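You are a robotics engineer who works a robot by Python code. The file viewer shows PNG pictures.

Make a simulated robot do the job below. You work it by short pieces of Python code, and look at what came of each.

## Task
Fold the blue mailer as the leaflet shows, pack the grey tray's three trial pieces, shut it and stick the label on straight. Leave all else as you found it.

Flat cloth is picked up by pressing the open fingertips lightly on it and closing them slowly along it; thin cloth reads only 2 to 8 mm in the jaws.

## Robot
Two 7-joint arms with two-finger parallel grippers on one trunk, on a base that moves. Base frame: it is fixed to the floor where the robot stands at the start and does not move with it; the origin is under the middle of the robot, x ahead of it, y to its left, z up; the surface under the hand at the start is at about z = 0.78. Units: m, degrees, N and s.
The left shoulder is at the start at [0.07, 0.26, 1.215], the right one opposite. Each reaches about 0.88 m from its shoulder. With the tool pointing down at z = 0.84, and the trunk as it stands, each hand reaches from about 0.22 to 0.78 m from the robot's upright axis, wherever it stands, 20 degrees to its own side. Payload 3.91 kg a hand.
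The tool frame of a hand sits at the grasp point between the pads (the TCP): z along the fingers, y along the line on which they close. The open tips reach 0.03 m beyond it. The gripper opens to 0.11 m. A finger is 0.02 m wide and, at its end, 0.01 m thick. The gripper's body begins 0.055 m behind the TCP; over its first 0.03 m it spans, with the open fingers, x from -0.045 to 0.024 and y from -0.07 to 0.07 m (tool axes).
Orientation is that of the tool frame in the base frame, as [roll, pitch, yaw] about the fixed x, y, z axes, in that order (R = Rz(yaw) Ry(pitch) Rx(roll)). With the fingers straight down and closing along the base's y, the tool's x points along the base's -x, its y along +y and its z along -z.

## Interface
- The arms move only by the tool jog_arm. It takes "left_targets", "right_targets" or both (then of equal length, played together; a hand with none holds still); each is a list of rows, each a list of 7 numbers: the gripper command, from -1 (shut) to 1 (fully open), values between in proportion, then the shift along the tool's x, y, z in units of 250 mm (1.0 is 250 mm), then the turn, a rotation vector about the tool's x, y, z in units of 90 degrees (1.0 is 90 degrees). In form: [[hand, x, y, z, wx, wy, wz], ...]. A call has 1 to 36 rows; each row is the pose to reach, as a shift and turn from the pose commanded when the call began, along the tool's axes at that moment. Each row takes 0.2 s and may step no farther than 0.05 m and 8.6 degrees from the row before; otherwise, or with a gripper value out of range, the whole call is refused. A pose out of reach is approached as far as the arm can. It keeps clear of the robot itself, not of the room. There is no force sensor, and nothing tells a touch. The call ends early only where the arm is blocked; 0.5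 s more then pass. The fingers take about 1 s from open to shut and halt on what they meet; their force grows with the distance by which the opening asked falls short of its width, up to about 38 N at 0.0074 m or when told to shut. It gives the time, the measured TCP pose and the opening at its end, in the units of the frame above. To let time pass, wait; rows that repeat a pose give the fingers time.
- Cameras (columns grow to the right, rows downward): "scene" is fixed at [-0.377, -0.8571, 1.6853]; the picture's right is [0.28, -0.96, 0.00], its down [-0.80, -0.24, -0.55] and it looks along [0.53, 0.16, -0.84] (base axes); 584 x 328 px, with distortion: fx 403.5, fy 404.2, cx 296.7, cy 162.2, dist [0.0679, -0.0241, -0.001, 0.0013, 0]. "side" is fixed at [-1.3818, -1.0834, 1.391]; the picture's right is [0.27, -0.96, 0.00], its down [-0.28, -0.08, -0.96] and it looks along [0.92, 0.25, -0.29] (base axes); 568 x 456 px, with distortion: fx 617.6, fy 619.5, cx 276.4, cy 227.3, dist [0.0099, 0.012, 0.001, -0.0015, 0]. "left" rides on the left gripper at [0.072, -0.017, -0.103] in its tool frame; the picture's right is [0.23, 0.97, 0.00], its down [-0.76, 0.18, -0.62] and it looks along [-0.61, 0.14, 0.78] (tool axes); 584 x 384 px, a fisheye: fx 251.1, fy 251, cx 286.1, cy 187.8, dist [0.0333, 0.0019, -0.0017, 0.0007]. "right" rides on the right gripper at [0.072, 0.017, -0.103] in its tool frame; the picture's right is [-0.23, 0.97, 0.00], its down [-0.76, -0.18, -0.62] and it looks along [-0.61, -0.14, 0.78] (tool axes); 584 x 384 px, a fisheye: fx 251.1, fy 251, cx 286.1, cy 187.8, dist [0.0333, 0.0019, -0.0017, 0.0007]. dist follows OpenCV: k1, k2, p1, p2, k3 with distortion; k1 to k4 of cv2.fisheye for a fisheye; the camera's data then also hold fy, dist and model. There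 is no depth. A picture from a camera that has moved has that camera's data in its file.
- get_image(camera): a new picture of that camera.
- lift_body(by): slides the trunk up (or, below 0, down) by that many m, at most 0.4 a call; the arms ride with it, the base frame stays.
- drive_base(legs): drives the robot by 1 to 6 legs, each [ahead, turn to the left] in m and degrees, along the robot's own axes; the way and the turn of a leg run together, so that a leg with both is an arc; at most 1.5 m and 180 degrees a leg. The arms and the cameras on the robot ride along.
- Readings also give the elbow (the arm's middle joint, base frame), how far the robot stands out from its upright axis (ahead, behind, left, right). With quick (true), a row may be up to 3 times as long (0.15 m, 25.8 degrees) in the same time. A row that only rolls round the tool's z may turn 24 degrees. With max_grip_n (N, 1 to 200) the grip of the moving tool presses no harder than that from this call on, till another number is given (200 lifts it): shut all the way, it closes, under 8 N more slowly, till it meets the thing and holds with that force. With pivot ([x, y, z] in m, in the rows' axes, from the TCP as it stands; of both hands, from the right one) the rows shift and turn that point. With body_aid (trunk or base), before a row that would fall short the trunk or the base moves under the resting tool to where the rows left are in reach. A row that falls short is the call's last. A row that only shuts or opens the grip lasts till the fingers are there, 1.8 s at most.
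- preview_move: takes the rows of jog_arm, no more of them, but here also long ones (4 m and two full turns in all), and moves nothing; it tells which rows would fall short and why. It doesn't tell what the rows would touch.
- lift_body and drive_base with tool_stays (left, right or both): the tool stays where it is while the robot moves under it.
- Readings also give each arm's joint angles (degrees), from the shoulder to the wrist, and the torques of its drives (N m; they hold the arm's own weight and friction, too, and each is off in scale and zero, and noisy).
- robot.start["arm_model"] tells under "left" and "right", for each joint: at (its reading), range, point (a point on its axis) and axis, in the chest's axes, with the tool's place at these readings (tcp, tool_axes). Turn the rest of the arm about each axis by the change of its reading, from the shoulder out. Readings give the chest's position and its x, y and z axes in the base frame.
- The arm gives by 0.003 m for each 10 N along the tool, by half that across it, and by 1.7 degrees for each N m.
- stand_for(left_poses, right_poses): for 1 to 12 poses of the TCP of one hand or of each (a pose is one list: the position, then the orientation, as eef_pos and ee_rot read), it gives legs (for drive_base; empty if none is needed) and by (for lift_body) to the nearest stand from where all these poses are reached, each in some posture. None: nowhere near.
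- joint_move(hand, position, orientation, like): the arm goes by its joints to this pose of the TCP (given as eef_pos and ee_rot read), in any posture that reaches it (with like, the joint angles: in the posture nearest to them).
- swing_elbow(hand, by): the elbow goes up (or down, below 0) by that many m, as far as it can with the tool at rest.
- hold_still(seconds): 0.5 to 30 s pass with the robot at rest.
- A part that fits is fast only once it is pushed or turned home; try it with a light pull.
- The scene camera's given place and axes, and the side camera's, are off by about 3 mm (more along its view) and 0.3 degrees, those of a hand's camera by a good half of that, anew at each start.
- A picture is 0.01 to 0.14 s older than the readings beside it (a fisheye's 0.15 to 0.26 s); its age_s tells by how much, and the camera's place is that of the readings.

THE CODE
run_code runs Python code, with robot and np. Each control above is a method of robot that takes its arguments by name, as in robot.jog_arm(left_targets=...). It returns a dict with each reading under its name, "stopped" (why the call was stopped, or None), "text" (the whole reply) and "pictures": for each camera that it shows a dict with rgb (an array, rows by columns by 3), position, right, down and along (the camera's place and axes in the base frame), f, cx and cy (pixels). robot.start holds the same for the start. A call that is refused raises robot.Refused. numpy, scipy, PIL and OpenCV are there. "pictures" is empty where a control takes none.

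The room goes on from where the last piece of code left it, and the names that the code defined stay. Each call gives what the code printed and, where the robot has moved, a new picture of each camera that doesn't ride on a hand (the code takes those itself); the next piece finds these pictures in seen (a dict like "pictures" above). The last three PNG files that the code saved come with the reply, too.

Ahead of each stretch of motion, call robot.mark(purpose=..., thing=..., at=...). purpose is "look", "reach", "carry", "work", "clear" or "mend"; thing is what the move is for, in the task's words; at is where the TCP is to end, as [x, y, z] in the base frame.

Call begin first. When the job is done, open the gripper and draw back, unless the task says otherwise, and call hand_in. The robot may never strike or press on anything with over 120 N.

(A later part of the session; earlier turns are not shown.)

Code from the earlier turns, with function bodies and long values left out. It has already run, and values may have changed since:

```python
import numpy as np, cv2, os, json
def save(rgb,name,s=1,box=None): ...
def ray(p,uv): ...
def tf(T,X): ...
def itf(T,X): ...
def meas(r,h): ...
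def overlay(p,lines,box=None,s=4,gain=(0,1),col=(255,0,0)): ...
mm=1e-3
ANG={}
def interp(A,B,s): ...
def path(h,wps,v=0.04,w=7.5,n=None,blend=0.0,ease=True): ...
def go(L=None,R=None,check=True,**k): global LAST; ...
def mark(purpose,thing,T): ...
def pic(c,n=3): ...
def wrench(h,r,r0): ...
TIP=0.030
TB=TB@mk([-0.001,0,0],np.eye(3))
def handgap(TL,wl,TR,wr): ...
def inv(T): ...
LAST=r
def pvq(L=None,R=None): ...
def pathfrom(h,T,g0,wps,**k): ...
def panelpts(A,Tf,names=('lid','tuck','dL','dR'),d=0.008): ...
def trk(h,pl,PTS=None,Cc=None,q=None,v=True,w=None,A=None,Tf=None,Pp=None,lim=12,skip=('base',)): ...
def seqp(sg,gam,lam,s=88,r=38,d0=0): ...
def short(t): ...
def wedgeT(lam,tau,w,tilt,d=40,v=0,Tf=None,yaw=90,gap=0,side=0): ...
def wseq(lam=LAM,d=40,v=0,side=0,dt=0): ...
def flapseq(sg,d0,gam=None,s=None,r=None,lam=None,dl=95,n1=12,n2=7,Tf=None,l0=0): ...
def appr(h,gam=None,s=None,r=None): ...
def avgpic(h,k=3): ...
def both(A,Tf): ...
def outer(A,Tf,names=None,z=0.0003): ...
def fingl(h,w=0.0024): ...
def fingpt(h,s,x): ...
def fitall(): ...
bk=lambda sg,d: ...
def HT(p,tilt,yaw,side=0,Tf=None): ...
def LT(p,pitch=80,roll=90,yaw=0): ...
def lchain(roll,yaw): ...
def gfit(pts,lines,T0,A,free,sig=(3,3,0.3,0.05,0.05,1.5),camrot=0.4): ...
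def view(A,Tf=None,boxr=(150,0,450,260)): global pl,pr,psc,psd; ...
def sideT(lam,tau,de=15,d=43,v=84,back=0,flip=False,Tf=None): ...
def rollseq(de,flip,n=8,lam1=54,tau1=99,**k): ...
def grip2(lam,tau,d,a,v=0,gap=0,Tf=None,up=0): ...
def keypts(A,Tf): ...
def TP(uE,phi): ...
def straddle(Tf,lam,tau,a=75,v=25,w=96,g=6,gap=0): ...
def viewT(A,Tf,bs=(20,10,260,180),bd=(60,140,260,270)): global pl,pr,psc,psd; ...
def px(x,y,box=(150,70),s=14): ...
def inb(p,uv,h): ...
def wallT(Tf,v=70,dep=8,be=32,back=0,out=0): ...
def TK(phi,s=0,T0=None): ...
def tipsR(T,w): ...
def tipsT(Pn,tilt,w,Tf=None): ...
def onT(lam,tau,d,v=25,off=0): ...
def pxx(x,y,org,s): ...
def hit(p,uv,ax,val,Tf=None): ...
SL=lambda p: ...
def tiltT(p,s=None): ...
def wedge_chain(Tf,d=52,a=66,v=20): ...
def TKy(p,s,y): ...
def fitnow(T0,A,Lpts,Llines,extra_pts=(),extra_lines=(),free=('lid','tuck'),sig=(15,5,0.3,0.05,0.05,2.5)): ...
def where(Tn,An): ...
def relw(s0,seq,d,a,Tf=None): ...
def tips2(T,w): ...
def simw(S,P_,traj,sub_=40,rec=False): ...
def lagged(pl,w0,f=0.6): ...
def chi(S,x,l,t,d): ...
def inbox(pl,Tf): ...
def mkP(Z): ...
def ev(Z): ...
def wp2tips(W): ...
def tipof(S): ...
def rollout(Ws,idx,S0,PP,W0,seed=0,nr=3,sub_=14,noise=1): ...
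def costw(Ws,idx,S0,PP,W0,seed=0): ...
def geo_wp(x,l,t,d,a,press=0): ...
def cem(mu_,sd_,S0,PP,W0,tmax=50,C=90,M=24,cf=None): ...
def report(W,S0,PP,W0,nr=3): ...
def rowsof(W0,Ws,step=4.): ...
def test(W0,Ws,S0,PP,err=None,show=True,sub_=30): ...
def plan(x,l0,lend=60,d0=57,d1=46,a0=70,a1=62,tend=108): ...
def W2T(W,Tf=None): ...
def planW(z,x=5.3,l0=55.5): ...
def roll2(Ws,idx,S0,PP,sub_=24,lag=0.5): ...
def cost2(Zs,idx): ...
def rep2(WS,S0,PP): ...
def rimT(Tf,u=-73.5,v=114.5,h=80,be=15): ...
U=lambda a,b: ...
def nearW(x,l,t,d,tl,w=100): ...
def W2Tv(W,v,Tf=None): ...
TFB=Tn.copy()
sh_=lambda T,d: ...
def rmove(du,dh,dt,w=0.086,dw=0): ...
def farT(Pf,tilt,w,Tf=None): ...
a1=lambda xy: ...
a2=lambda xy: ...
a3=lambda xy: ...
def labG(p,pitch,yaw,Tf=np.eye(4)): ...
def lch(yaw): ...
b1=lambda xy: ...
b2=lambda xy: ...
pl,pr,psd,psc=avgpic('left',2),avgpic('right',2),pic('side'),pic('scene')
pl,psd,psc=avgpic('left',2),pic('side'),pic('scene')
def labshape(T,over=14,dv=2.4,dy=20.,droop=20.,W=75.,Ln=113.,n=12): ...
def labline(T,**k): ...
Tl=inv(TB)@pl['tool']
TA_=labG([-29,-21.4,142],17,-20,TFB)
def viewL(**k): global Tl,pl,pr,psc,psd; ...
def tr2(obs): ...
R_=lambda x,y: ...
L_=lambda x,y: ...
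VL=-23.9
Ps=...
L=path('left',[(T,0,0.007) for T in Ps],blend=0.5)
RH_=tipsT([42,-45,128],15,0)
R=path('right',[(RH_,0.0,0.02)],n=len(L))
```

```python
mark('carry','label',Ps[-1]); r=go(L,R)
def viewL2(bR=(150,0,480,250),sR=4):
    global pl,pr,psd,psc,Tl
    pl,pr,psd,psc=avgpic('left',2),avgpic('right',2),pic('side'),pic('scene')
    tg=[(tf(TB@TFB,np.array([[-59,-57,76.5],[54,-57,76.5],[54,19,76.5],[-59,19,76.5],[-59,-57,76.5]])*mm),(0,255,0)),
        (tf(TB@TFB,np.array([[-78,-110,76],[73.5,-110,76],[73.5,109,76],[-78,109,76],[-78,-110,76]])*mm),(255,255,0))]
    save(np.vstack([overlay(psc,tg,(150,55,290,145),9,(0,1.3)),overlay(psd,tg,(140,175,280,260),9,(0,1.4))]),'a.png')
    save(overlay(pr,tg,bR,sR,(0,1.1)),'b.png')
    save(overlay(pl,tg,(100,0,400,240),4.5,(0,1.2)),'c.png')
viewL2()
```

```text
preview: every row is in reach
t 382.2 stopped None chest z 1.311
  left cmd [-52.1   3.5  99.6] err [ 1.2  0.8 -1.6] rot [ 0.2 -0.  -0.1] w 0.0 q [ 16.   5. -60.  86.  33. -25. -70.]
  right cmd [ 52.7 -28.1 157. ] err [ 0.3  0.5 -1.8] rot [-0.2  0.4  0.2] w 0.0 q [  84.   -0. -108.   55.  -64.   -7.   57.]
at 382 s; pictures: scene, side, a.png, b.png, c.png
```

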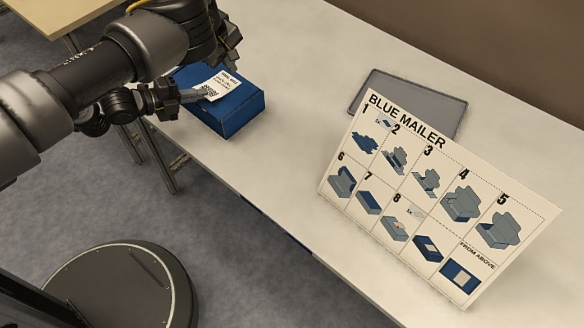

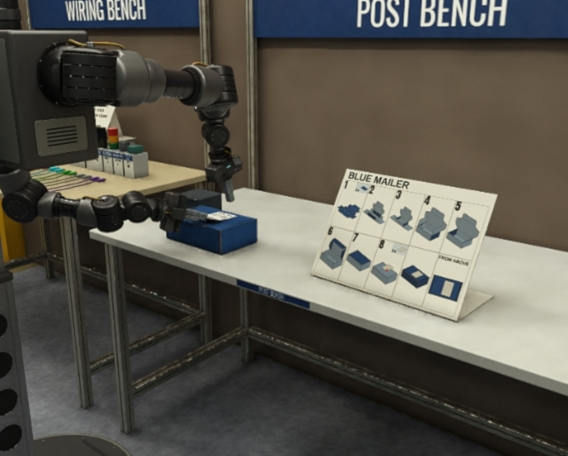

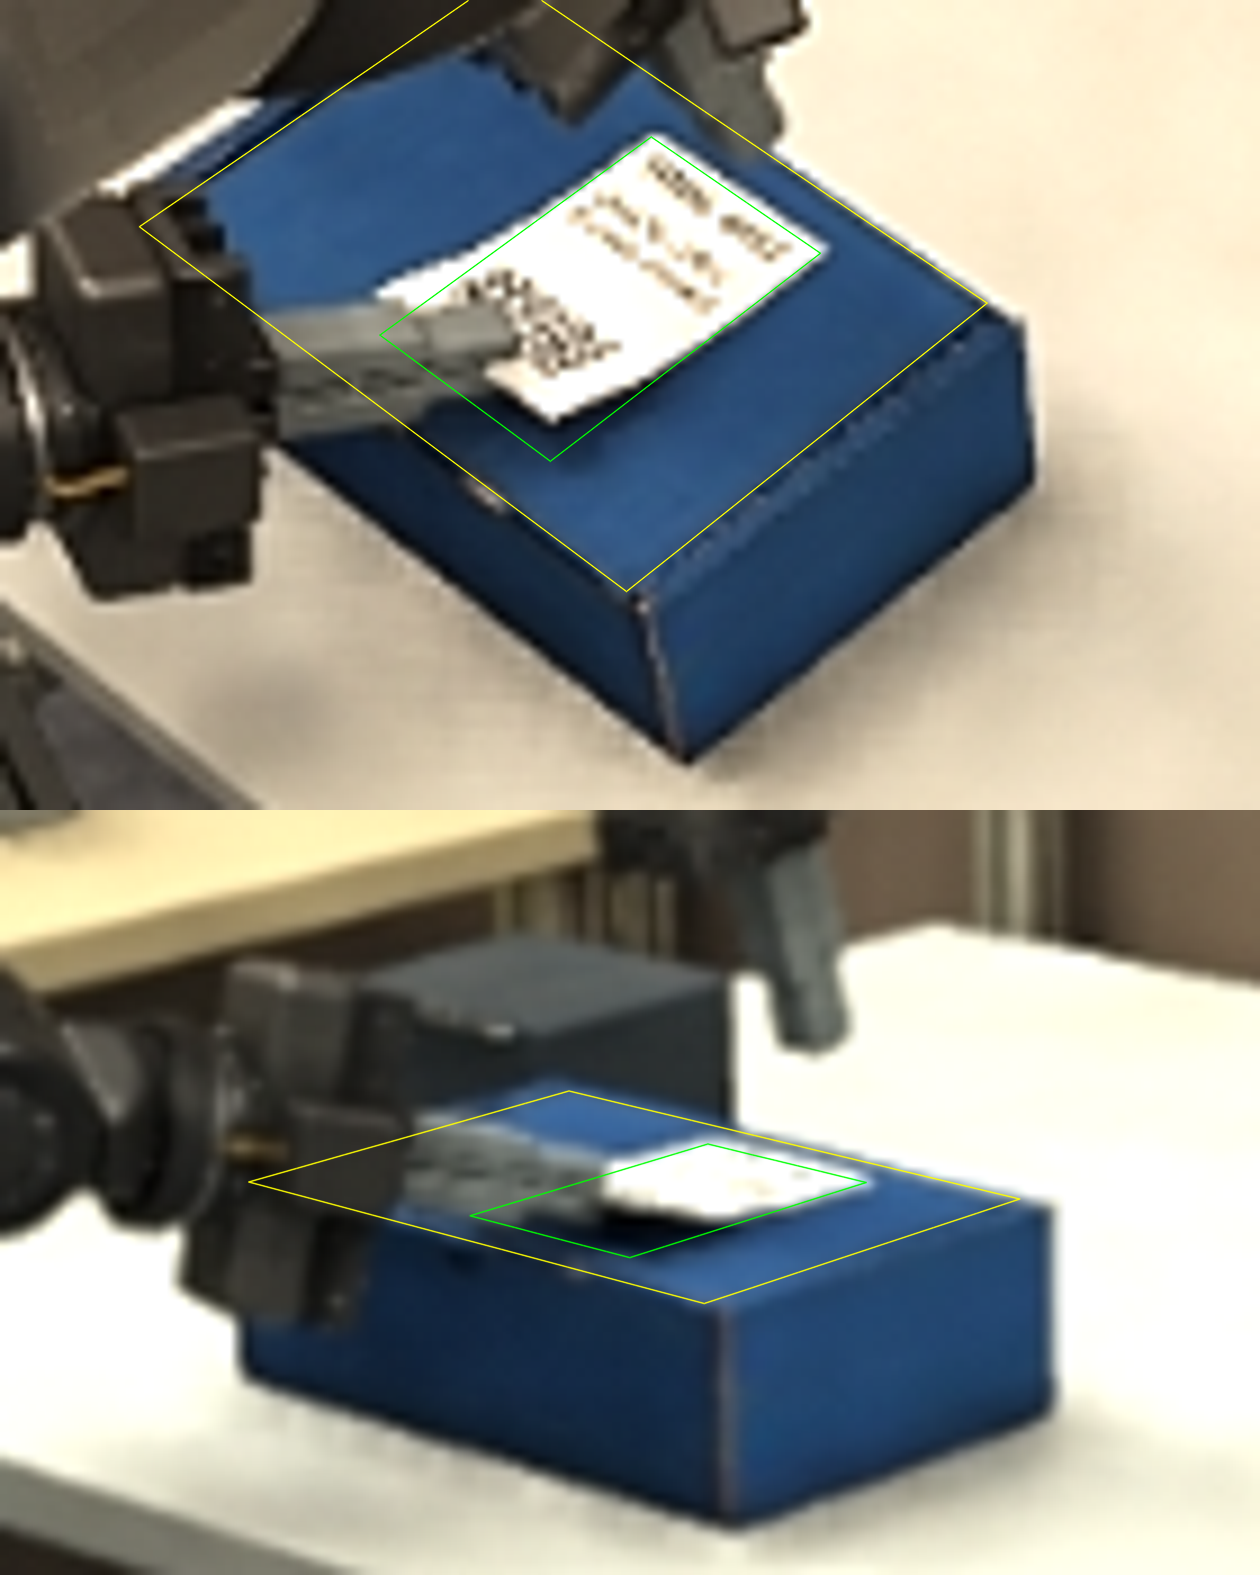

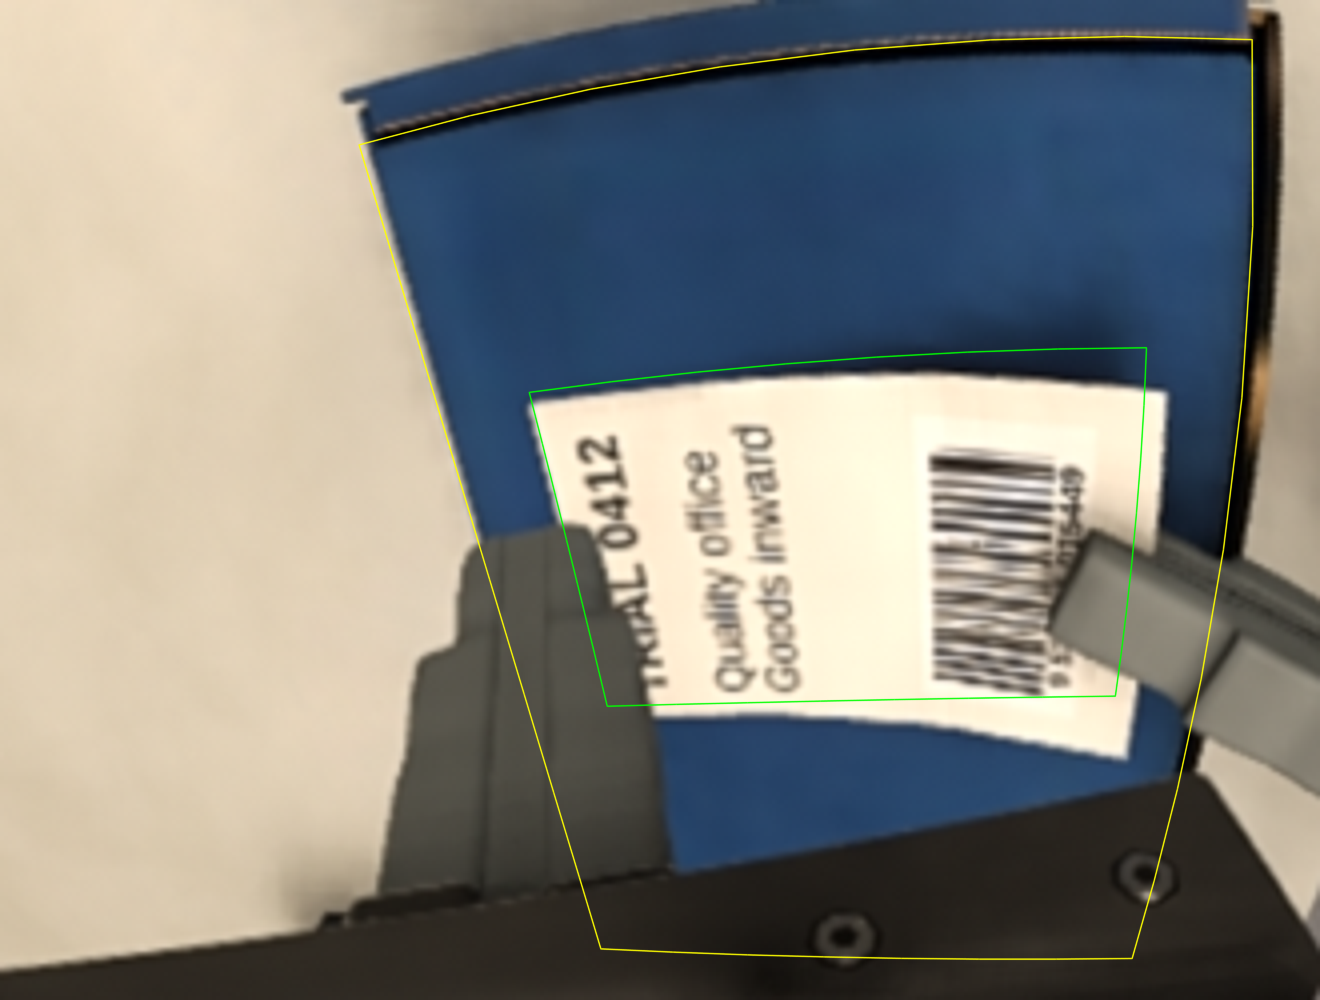

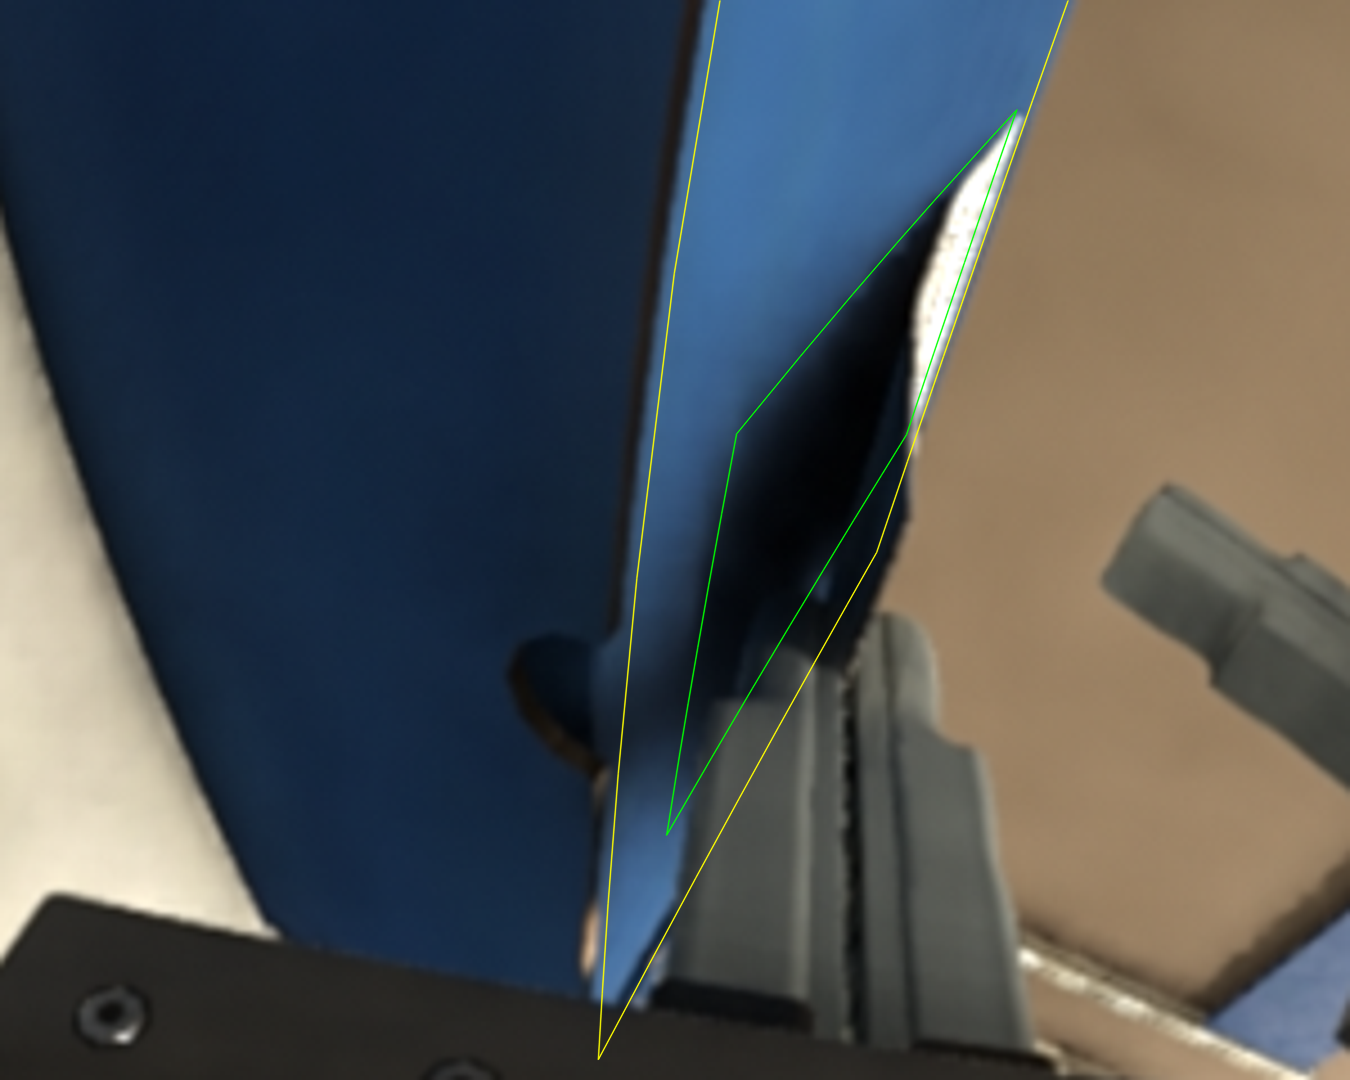

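```python
r0=LAST
Tp=tipsT([44,-19,75.5],15,0)
R=path('right',[(tipsT([44,-21,92],15,0),0,0.016),(Tp,0,0.006)],blend=0.7)
print(len(R)); mark('work','label',Tp); r=go(None,R)
def tipnow(h): 
    T=inv(TFB)@inv(TB)@meas(LAST,h); return ((T[:3,3]+T[:3,2]*TIP)*1e3).round(1)
print(tipnow('right'),tipnow('left')); print(wrench('right',r,r0))
viewL2()
```

```text
7
preview: every row is in reach
t 383.9 stopped None chest z 1.3119
  left cmd [-52.1   3.5  99.6] err [-0.9 -0.4  0.2] rot [-0.  -0.  -0.1] w 0.0 q [ 16.   5. -60.  86.  33. -25. -70.]
  right cmd [ 54.8  -2.1 104.5] err [ 1.  -0.5  2.5] rot [-0.3 -0.   0. ] w 0.0 q [  79.   -7. -111.   41.  -60.   -6.   52.]
[ 45.  -19.7  78. ] [-44.6 -24.3  91.7]
(array([  2.8,   3.8, -14.4]), array([-0.65,  0.47, -0.29]))
at 384 s; pictures: scene, side, a.png, b.png, c.png
```

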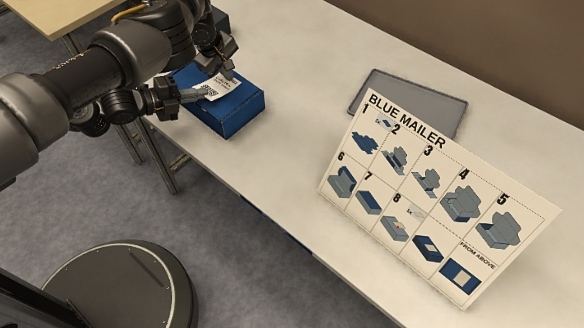

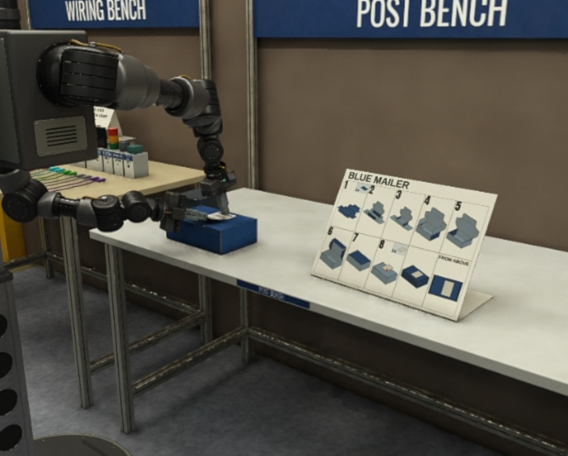

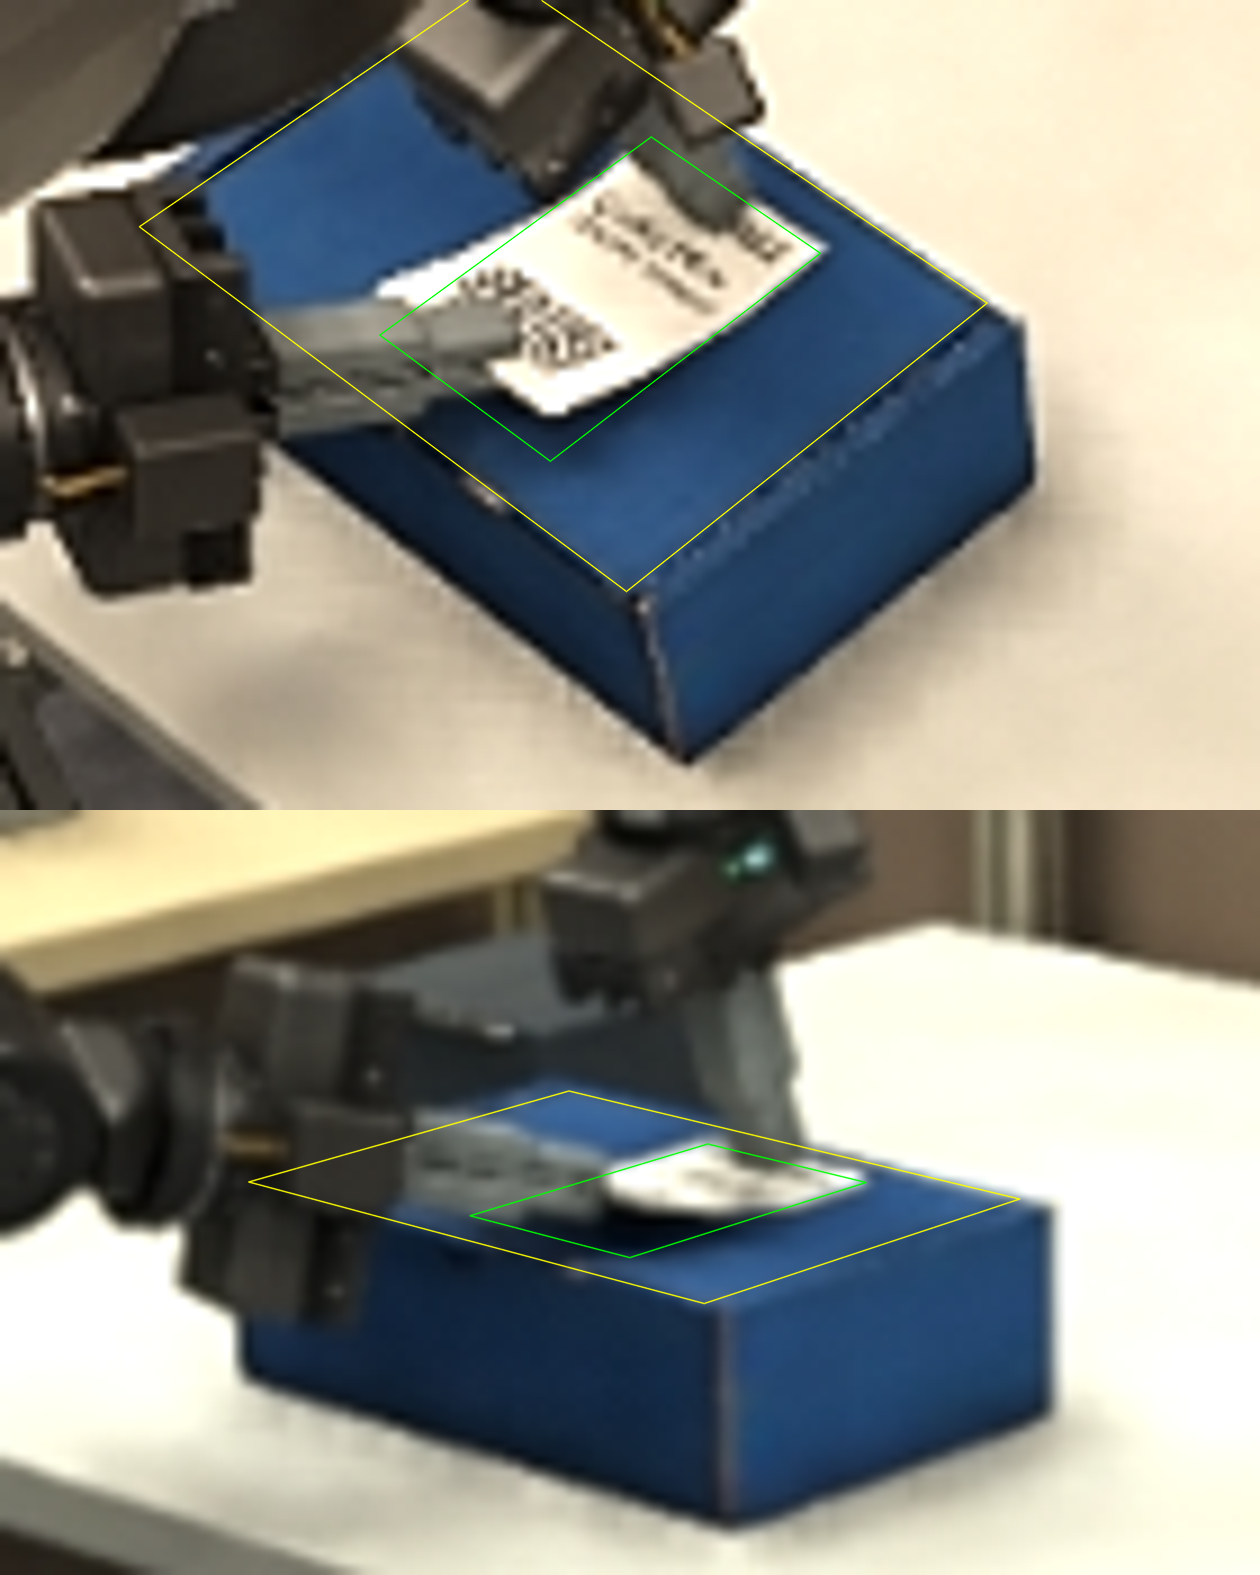

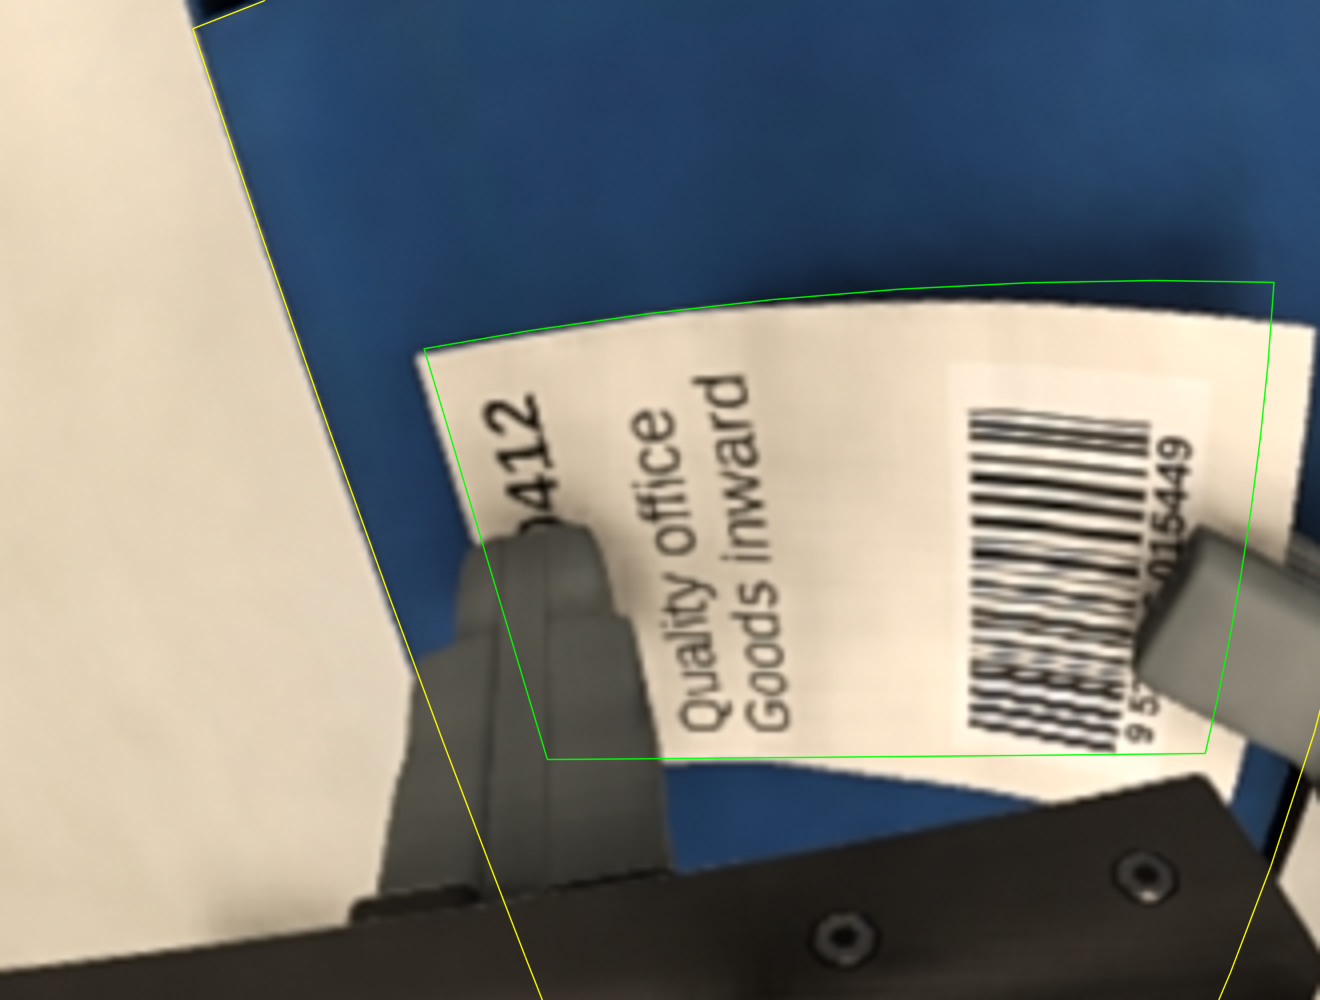

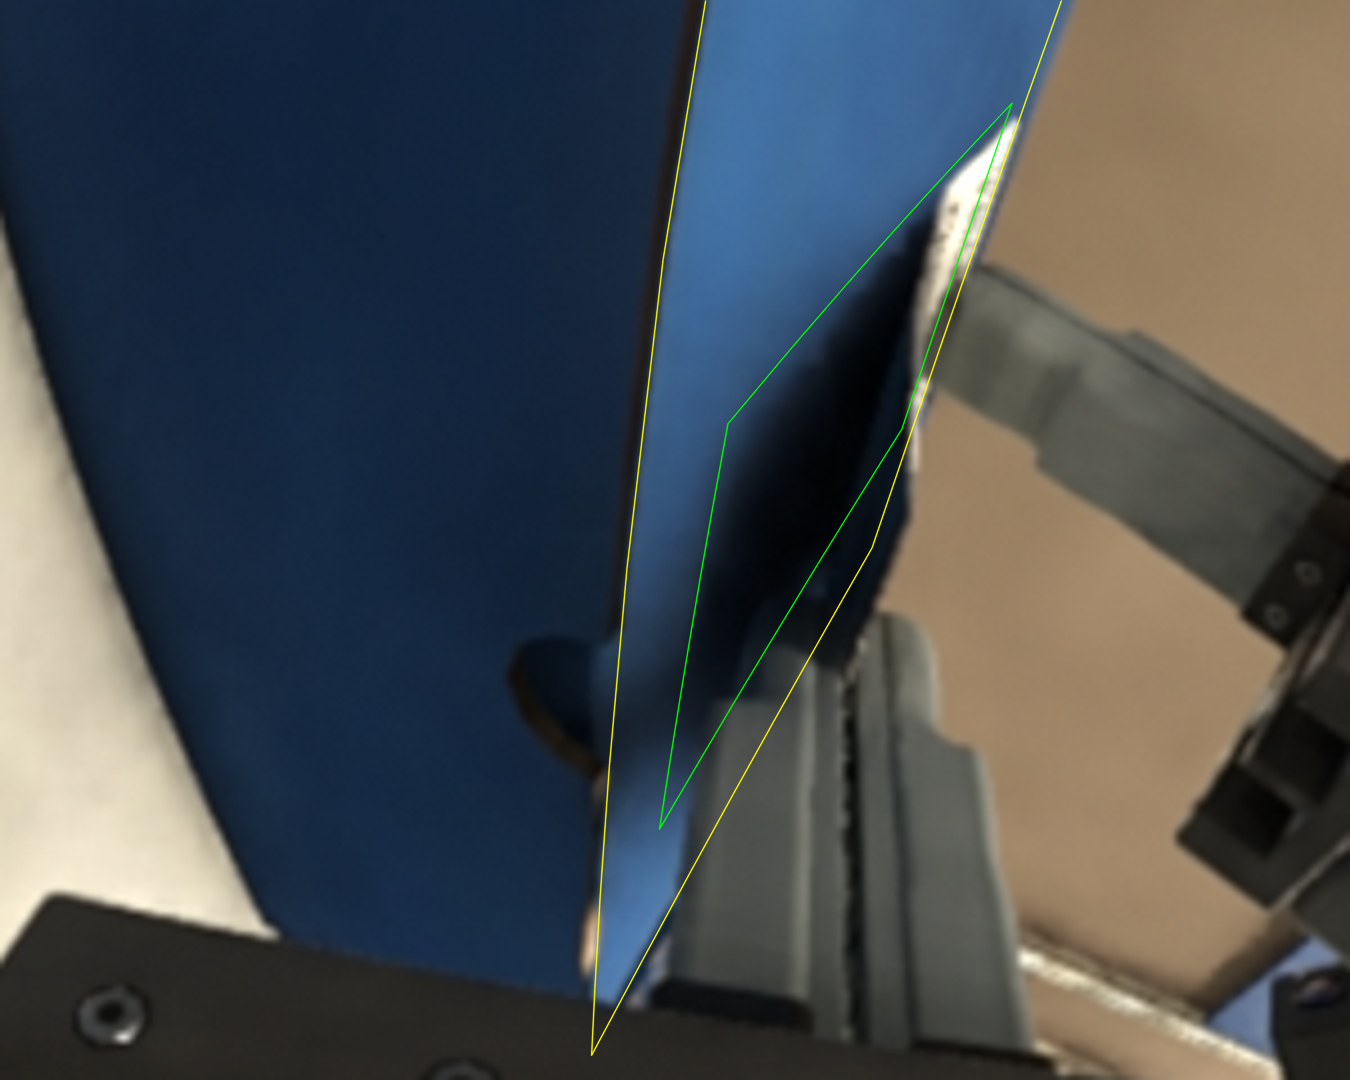

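```python
La=labG([-43.7,VL,94.8],17,-20,TFB); Lb=labG([-68,VL+2,96],17,-20,TFB); Lc=labG([-100,VL+14,104],17,-20,TFB)
for end,yw,pt in (([-135,55,135],-20,17),([-130,80,140],-25,17),([-125,90,150],-30,20),([-140,70,150],-25,20)):
    Ld=labG(end,pt,yw,TFB)
    L=[(La,0.008)]+pathfrom((La,0.008),[(Lb,0.008,0.009),(Lc,0.012,0.016),(Ld,0.10,0.03)],blend=0.6) if False else None
    print(end,[handgap(Ld,0.1,tipsT([u,-19,75],15,0),0) for u in (-20,-48)],end=' '); trk('left',[(Lb,0.008),(Lc,0.012),(interp(Lc,Ld,.5),0.055),(Ld,0.1)],PTS=panelpts(ANG,TFB))
```

```text
[-135, 55, 135] [27, 20]   [-76.   6. 104.] [ 13.   6. -62.  91.  36. -26. -73.] e 0.0 m 29 lid 159 leaf 409  f-/F:6.2 f-/lid:3 f-/tuck:5.8
  [-108.   18.  112.] [ 10.   9. -63.  98.  39. -27. -77.] e 0.0 m 32 lid 192 leaf 431  
  [-126.   50.  128.] [  8.  14. -63. 106.  40. -30. -79.] e 0.0 m 37 lid 215 leaf 470  
  [-143.   83.  143.] [  5.  19. -62. 113.  41. -32. -80.] e 0.0 m 31 lid 241 leaf 509  
[-130, 80, 140] [48, 45]   [-76.   6. 104.] [ 13.   6. -62.  91.  36. -26. -73.] e 0.0 m 29 lid 159 leaf 409  f-/F:6.2 f-/lid:3 f-/tuck:5.8
  [-108.   18.  112.] [ 10.   9. -63.  98.  39. -27. -77.] e 0.0 m 32 lid 192 leaf 431  
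  [-123.   64.  130.] [  8.  17. -62. 107.  36. -30. -74.] e 0.0 m 37 lid 211 leaf 484  
  [-137.  110.  148.] [  8.  27. -61. 116.  32. -31. -68.] e 0.0 m 28 lid 241 leaf 538  
[-125, 90, 150] [57, 56]   [-76.   6. 104.] [ 13.   6. -62.  91.  36. -26. -73.] e 0.0 m 29 lid 159 leaf 409  f-/F:6.2 f-/lid:3 f-/tuck:5.8
  [-108.   18.  112.] [ 10.   9. -63.  98.  39. -27. -77.] e 0.0 m 32 lid 192 leaf 431  
  [-119.   70.  135.] [ 10.  20. -61. 109.  31. -32. -69.] e 0.0 m 35 lid 210 leaf 492  
  [-131.  122.  159.] [ 11.  33. -59. 118.  20. -33. -56.] e 0.0 m 26 lid 244 leaf 553  
[-140, 70, 150] [43, 36]   [-76.   6. 104.] [ 13.   6. -62.  91.  36. -26. -73.] e 0.0 m 29 lid 159 leaf 409  f-/F:6.2 f-/lid:3 f-/tuck:5.8
  [-108.   18.  112.] [ 10.   9. -63.  98.  39. -27. -77.] e 0.0 m 32 lid 192 leaf 431  
  [-128.   59.  136.] [  8.  17. -62. 109.  36. -33. -75.] e 0.0 m 35 lid 218 leaf 483  
  [-147.  100.  159.] [  7.  25. -61. 119.  32. -37. -70.] e 0.0 m 25 lid 252 leaf 534  
at 384 s; pictures: none, as the robot has not moved
```

```python
Ld=labG([-130,80,140],17,-25,TFB)
L=[(labG([-43.7,VL,93.2],17,-20,TFB),0.008),(La,0.008)]+pathfrom('left',La,0.008,[(Lb,0.008,0.009),(Lc,0.012,0.018),(Ld,0.10,0.03)],blend=0.6)
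print(len(L)); trk('left',L,PTS=panelpts(ANG,TFB))
mark('clear','label',Ld); r=go(L,None)
print(tipnow('right'),tipnow('left')); print(wrench('right',r,r0))
viewL2((150,0,540,250),3.5)
```

```text
12
  [-52.   4. 101.] [ 16.   5. -60.  86.  33. -25. -70.] e 0.0 m 28 lid 137 leaf 400  f-/F:6.1 f-/lid:0.2 f-/tuck:5.7
  [-52.   4. 103.] [ 16.   5. -60.  87.  33. -26. -70.] e 0.0 m 28 lid 137 leaf 400  f-/F:7.6 f-/lid:1.8 f-/tuck:7.3
  [-56.   4. 103.] [ 15.   5. -61.  87.  34. -26. -71.] e 0.0 m 28 lid 141 leaf 401  f-/F:7.4 f-/lid:2 f-/tuck:7.3
  [-64.   5. 104.] [ 15.   6. -61.  89.  35. -26. -71.] e 0.0 m 29 lid 148 leaf 404  f-/F:9.2 f-/lid:2.4 f-/tuck:8.8
  [-72.   5. 104.] [ 14.   6. -62.  90.  36. -26. -72.] e 0.0 m 29 lid 156 leaf 407  f-/F:7.2 f-/lid:2.9 f-/tuck:6.8
  [-84.   9. 106.] [ 12.   7. -62.  92.  37. -27. -74.] e 0.0 m 30 lid 167 leaf 414  f-/F:5.9 f-/lid:5.7 f-/tuck:6.6
  [-98.  14. 110.] [ 11.   8. -63.  95.  38. -27. -76.] e 0.0 m 31 lid 181 leaf 424  
  [-110.   27.  116.] [ 10.  10. -63. 100.  39. -28. -76.] e 0.0 m 33 lid 194 leaf 442  
  [-118.   50.  124.] [  9.  15. -63. 105.  37. -29. -75.] e 0.0 m 38 lid 204 leaf 468  
  [-126.   74.  134.] [  8.  19. -62. 109.  35. -30. -73.] e 0.0 m 35 lid 217 leaf 496  
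  [-133.   98.  143.] [  8.  24. -62. 114.  33. -31. -70.] e 0.0 m 30 lid 232 leaf 524  
  [-137.  110.  148.] [  8.  27. -61. 116.  32. -31. -68.] e 0.0 m 28 lid 241 leaf 538  
preview: every row is in reach
t 387.3 stopped None chest z 1.3116
  left cmd [-137.2  110.   147.7] err [ 0.3 -0.4 -1.4] rot [0.4 0.  0.1] w 0.0997 q [  8.  27. -61. 116.  32. -31. -69.]
  right cmd [ 54.8  -2.1 104.5] err [ 0.9 -0.3  2.4] rot [-0.4 -0.   0. ] w 0.0 q [  79.   -7. -111.   41.  -60.   -6.   52.]
[ 44.9 -19.6  77.9] [-129.7   79.7  138.5]
(array([ 10.1,   6.9, -15.6]), array([-1.65,  2.14, -0.47]))
at 387 s; pictures: scene, side, a.png, b.png, c.png
```

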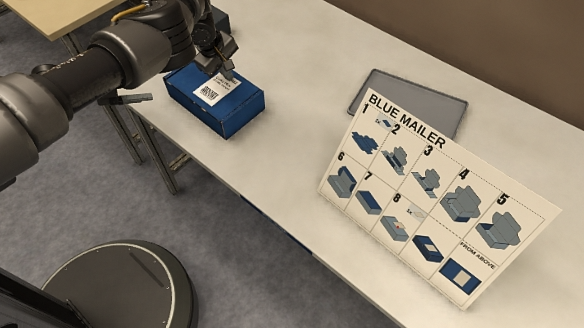

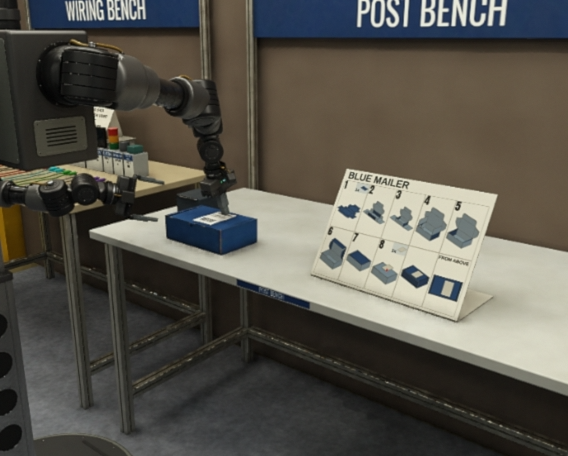

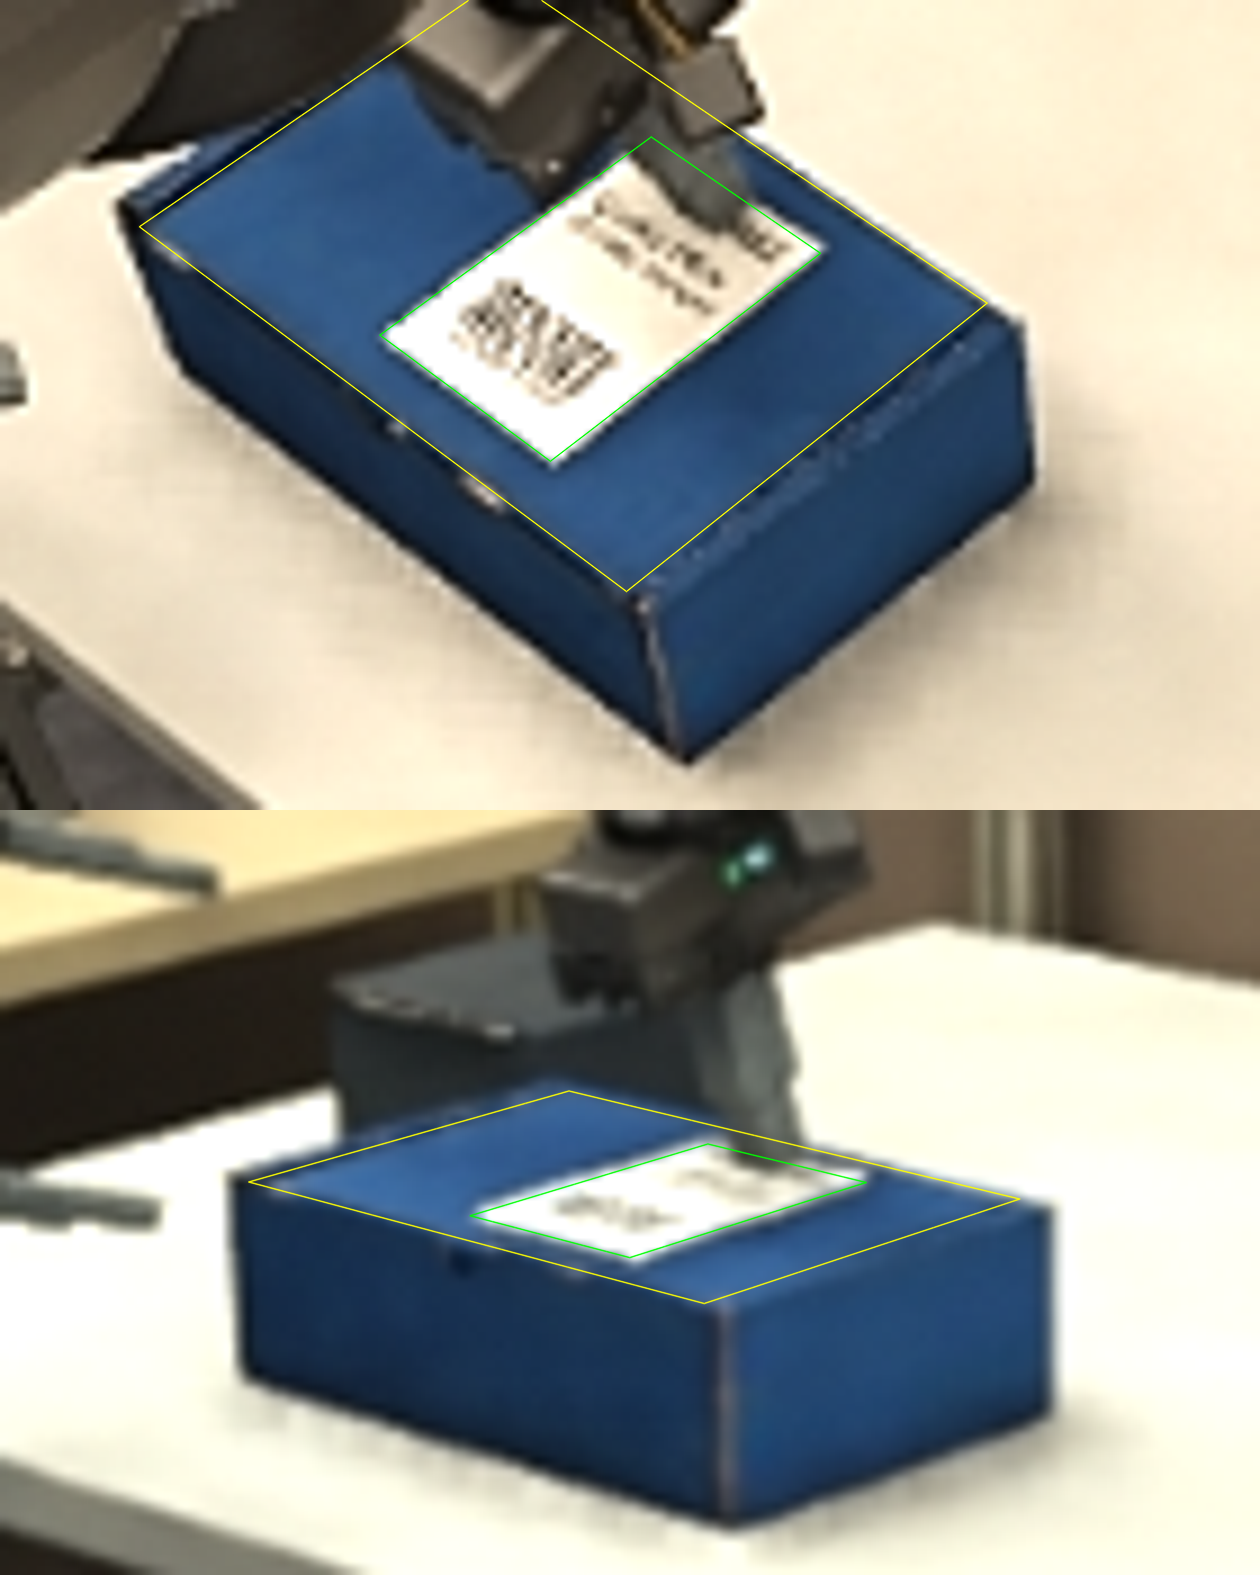

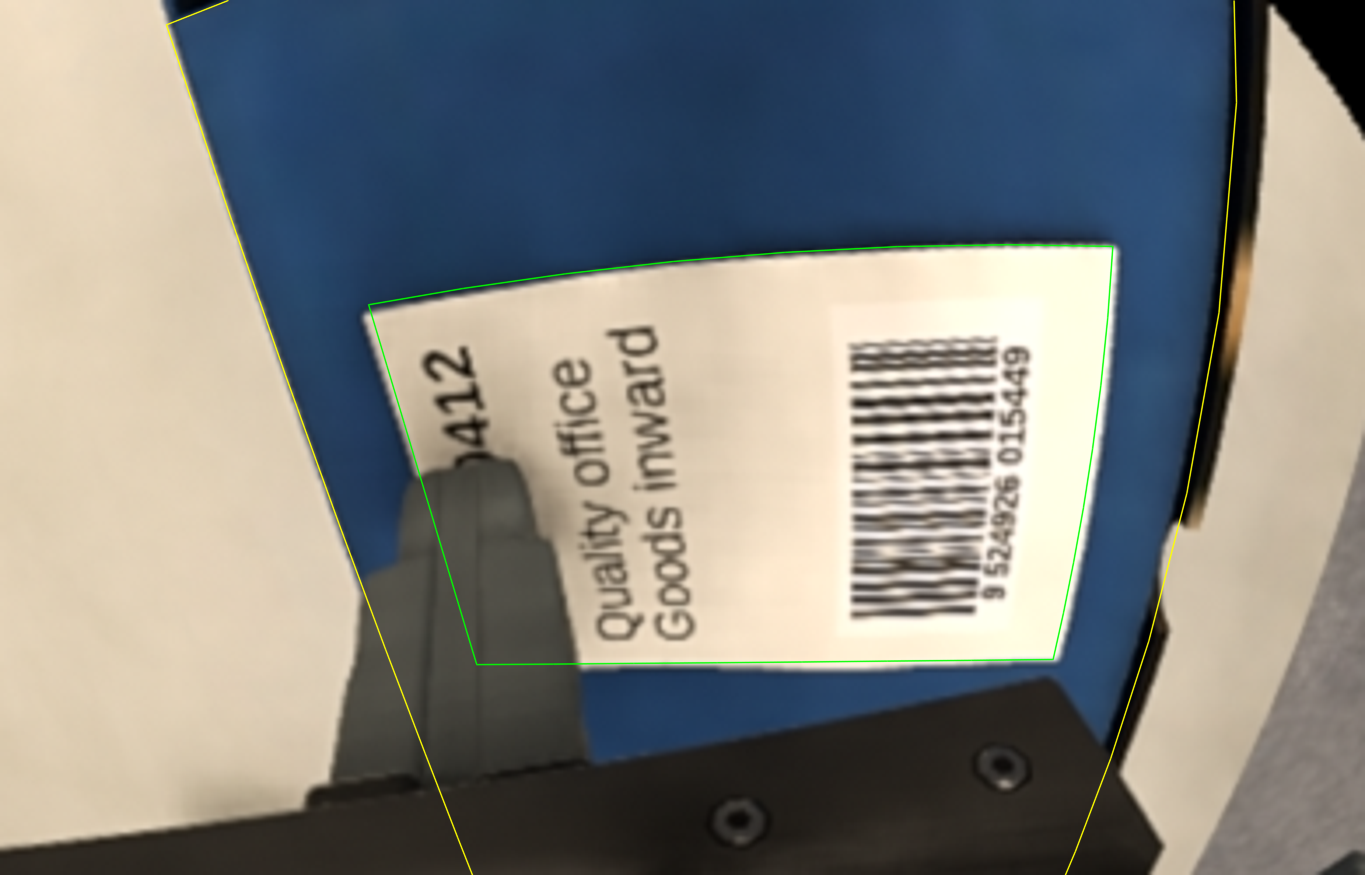

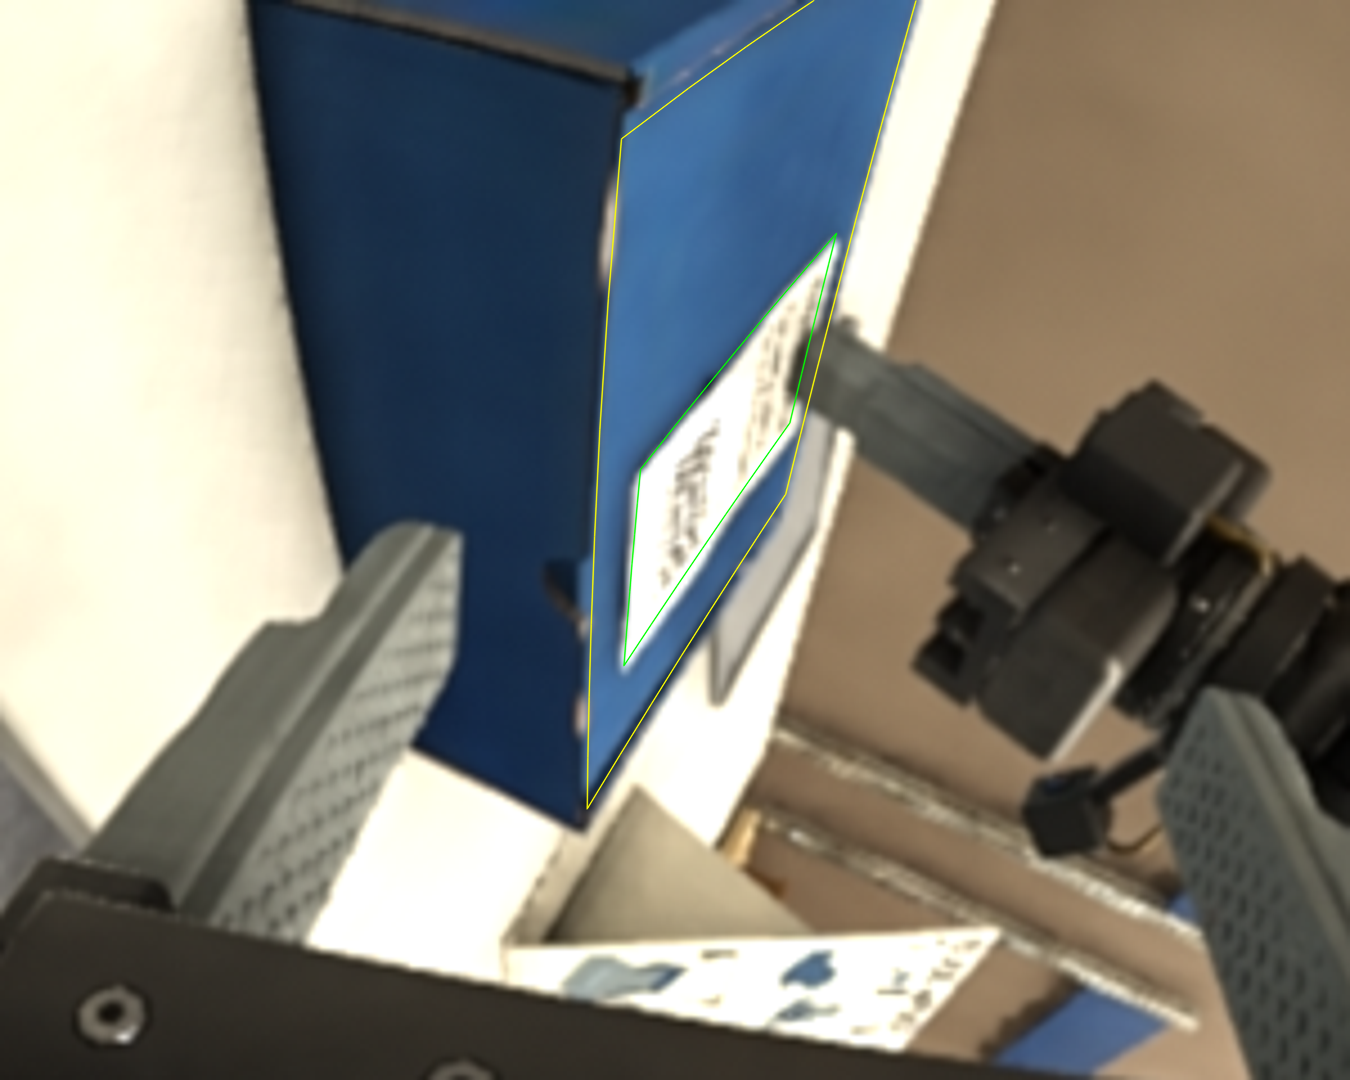

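```python
Tw1=tipsT([16,-19,75.8],15,0)
R=path('right',[(Tw1,0,0.006)])
print(len(R)); mark('work','label',Tw1); r=go(None,R)
print(tipnow('right')); print(wrench('right',r,r0))
viewL2((150,0,540,250),3.5)
```

```text
6
preview: every row is in reach
t 388.9 stopped None chest z 1.3116
  left cmd [-137.2  110.   147.7] err [ 0.8 -0.3 -1.6] rot [0.3 0.1 0.1] w 0.0997 q [  8.  27. -61. 116.  32. -31. -69.]
  right cmd [ 26.8  -2.  104.8] err [1.6 0.6 3.7] rot [-0.1 -0.3 -0.1] w 0.0 q [  79.   -3. -108.   54.  -61.  -12.   59.]
[ 17.7 -18.4  79.6]
(array([ -2.1,   2. , -13.1]), array([-0.59,  0.43, -0.13]))
at 389 s; pictures: scene, side, a.png, b.png, c.png
```

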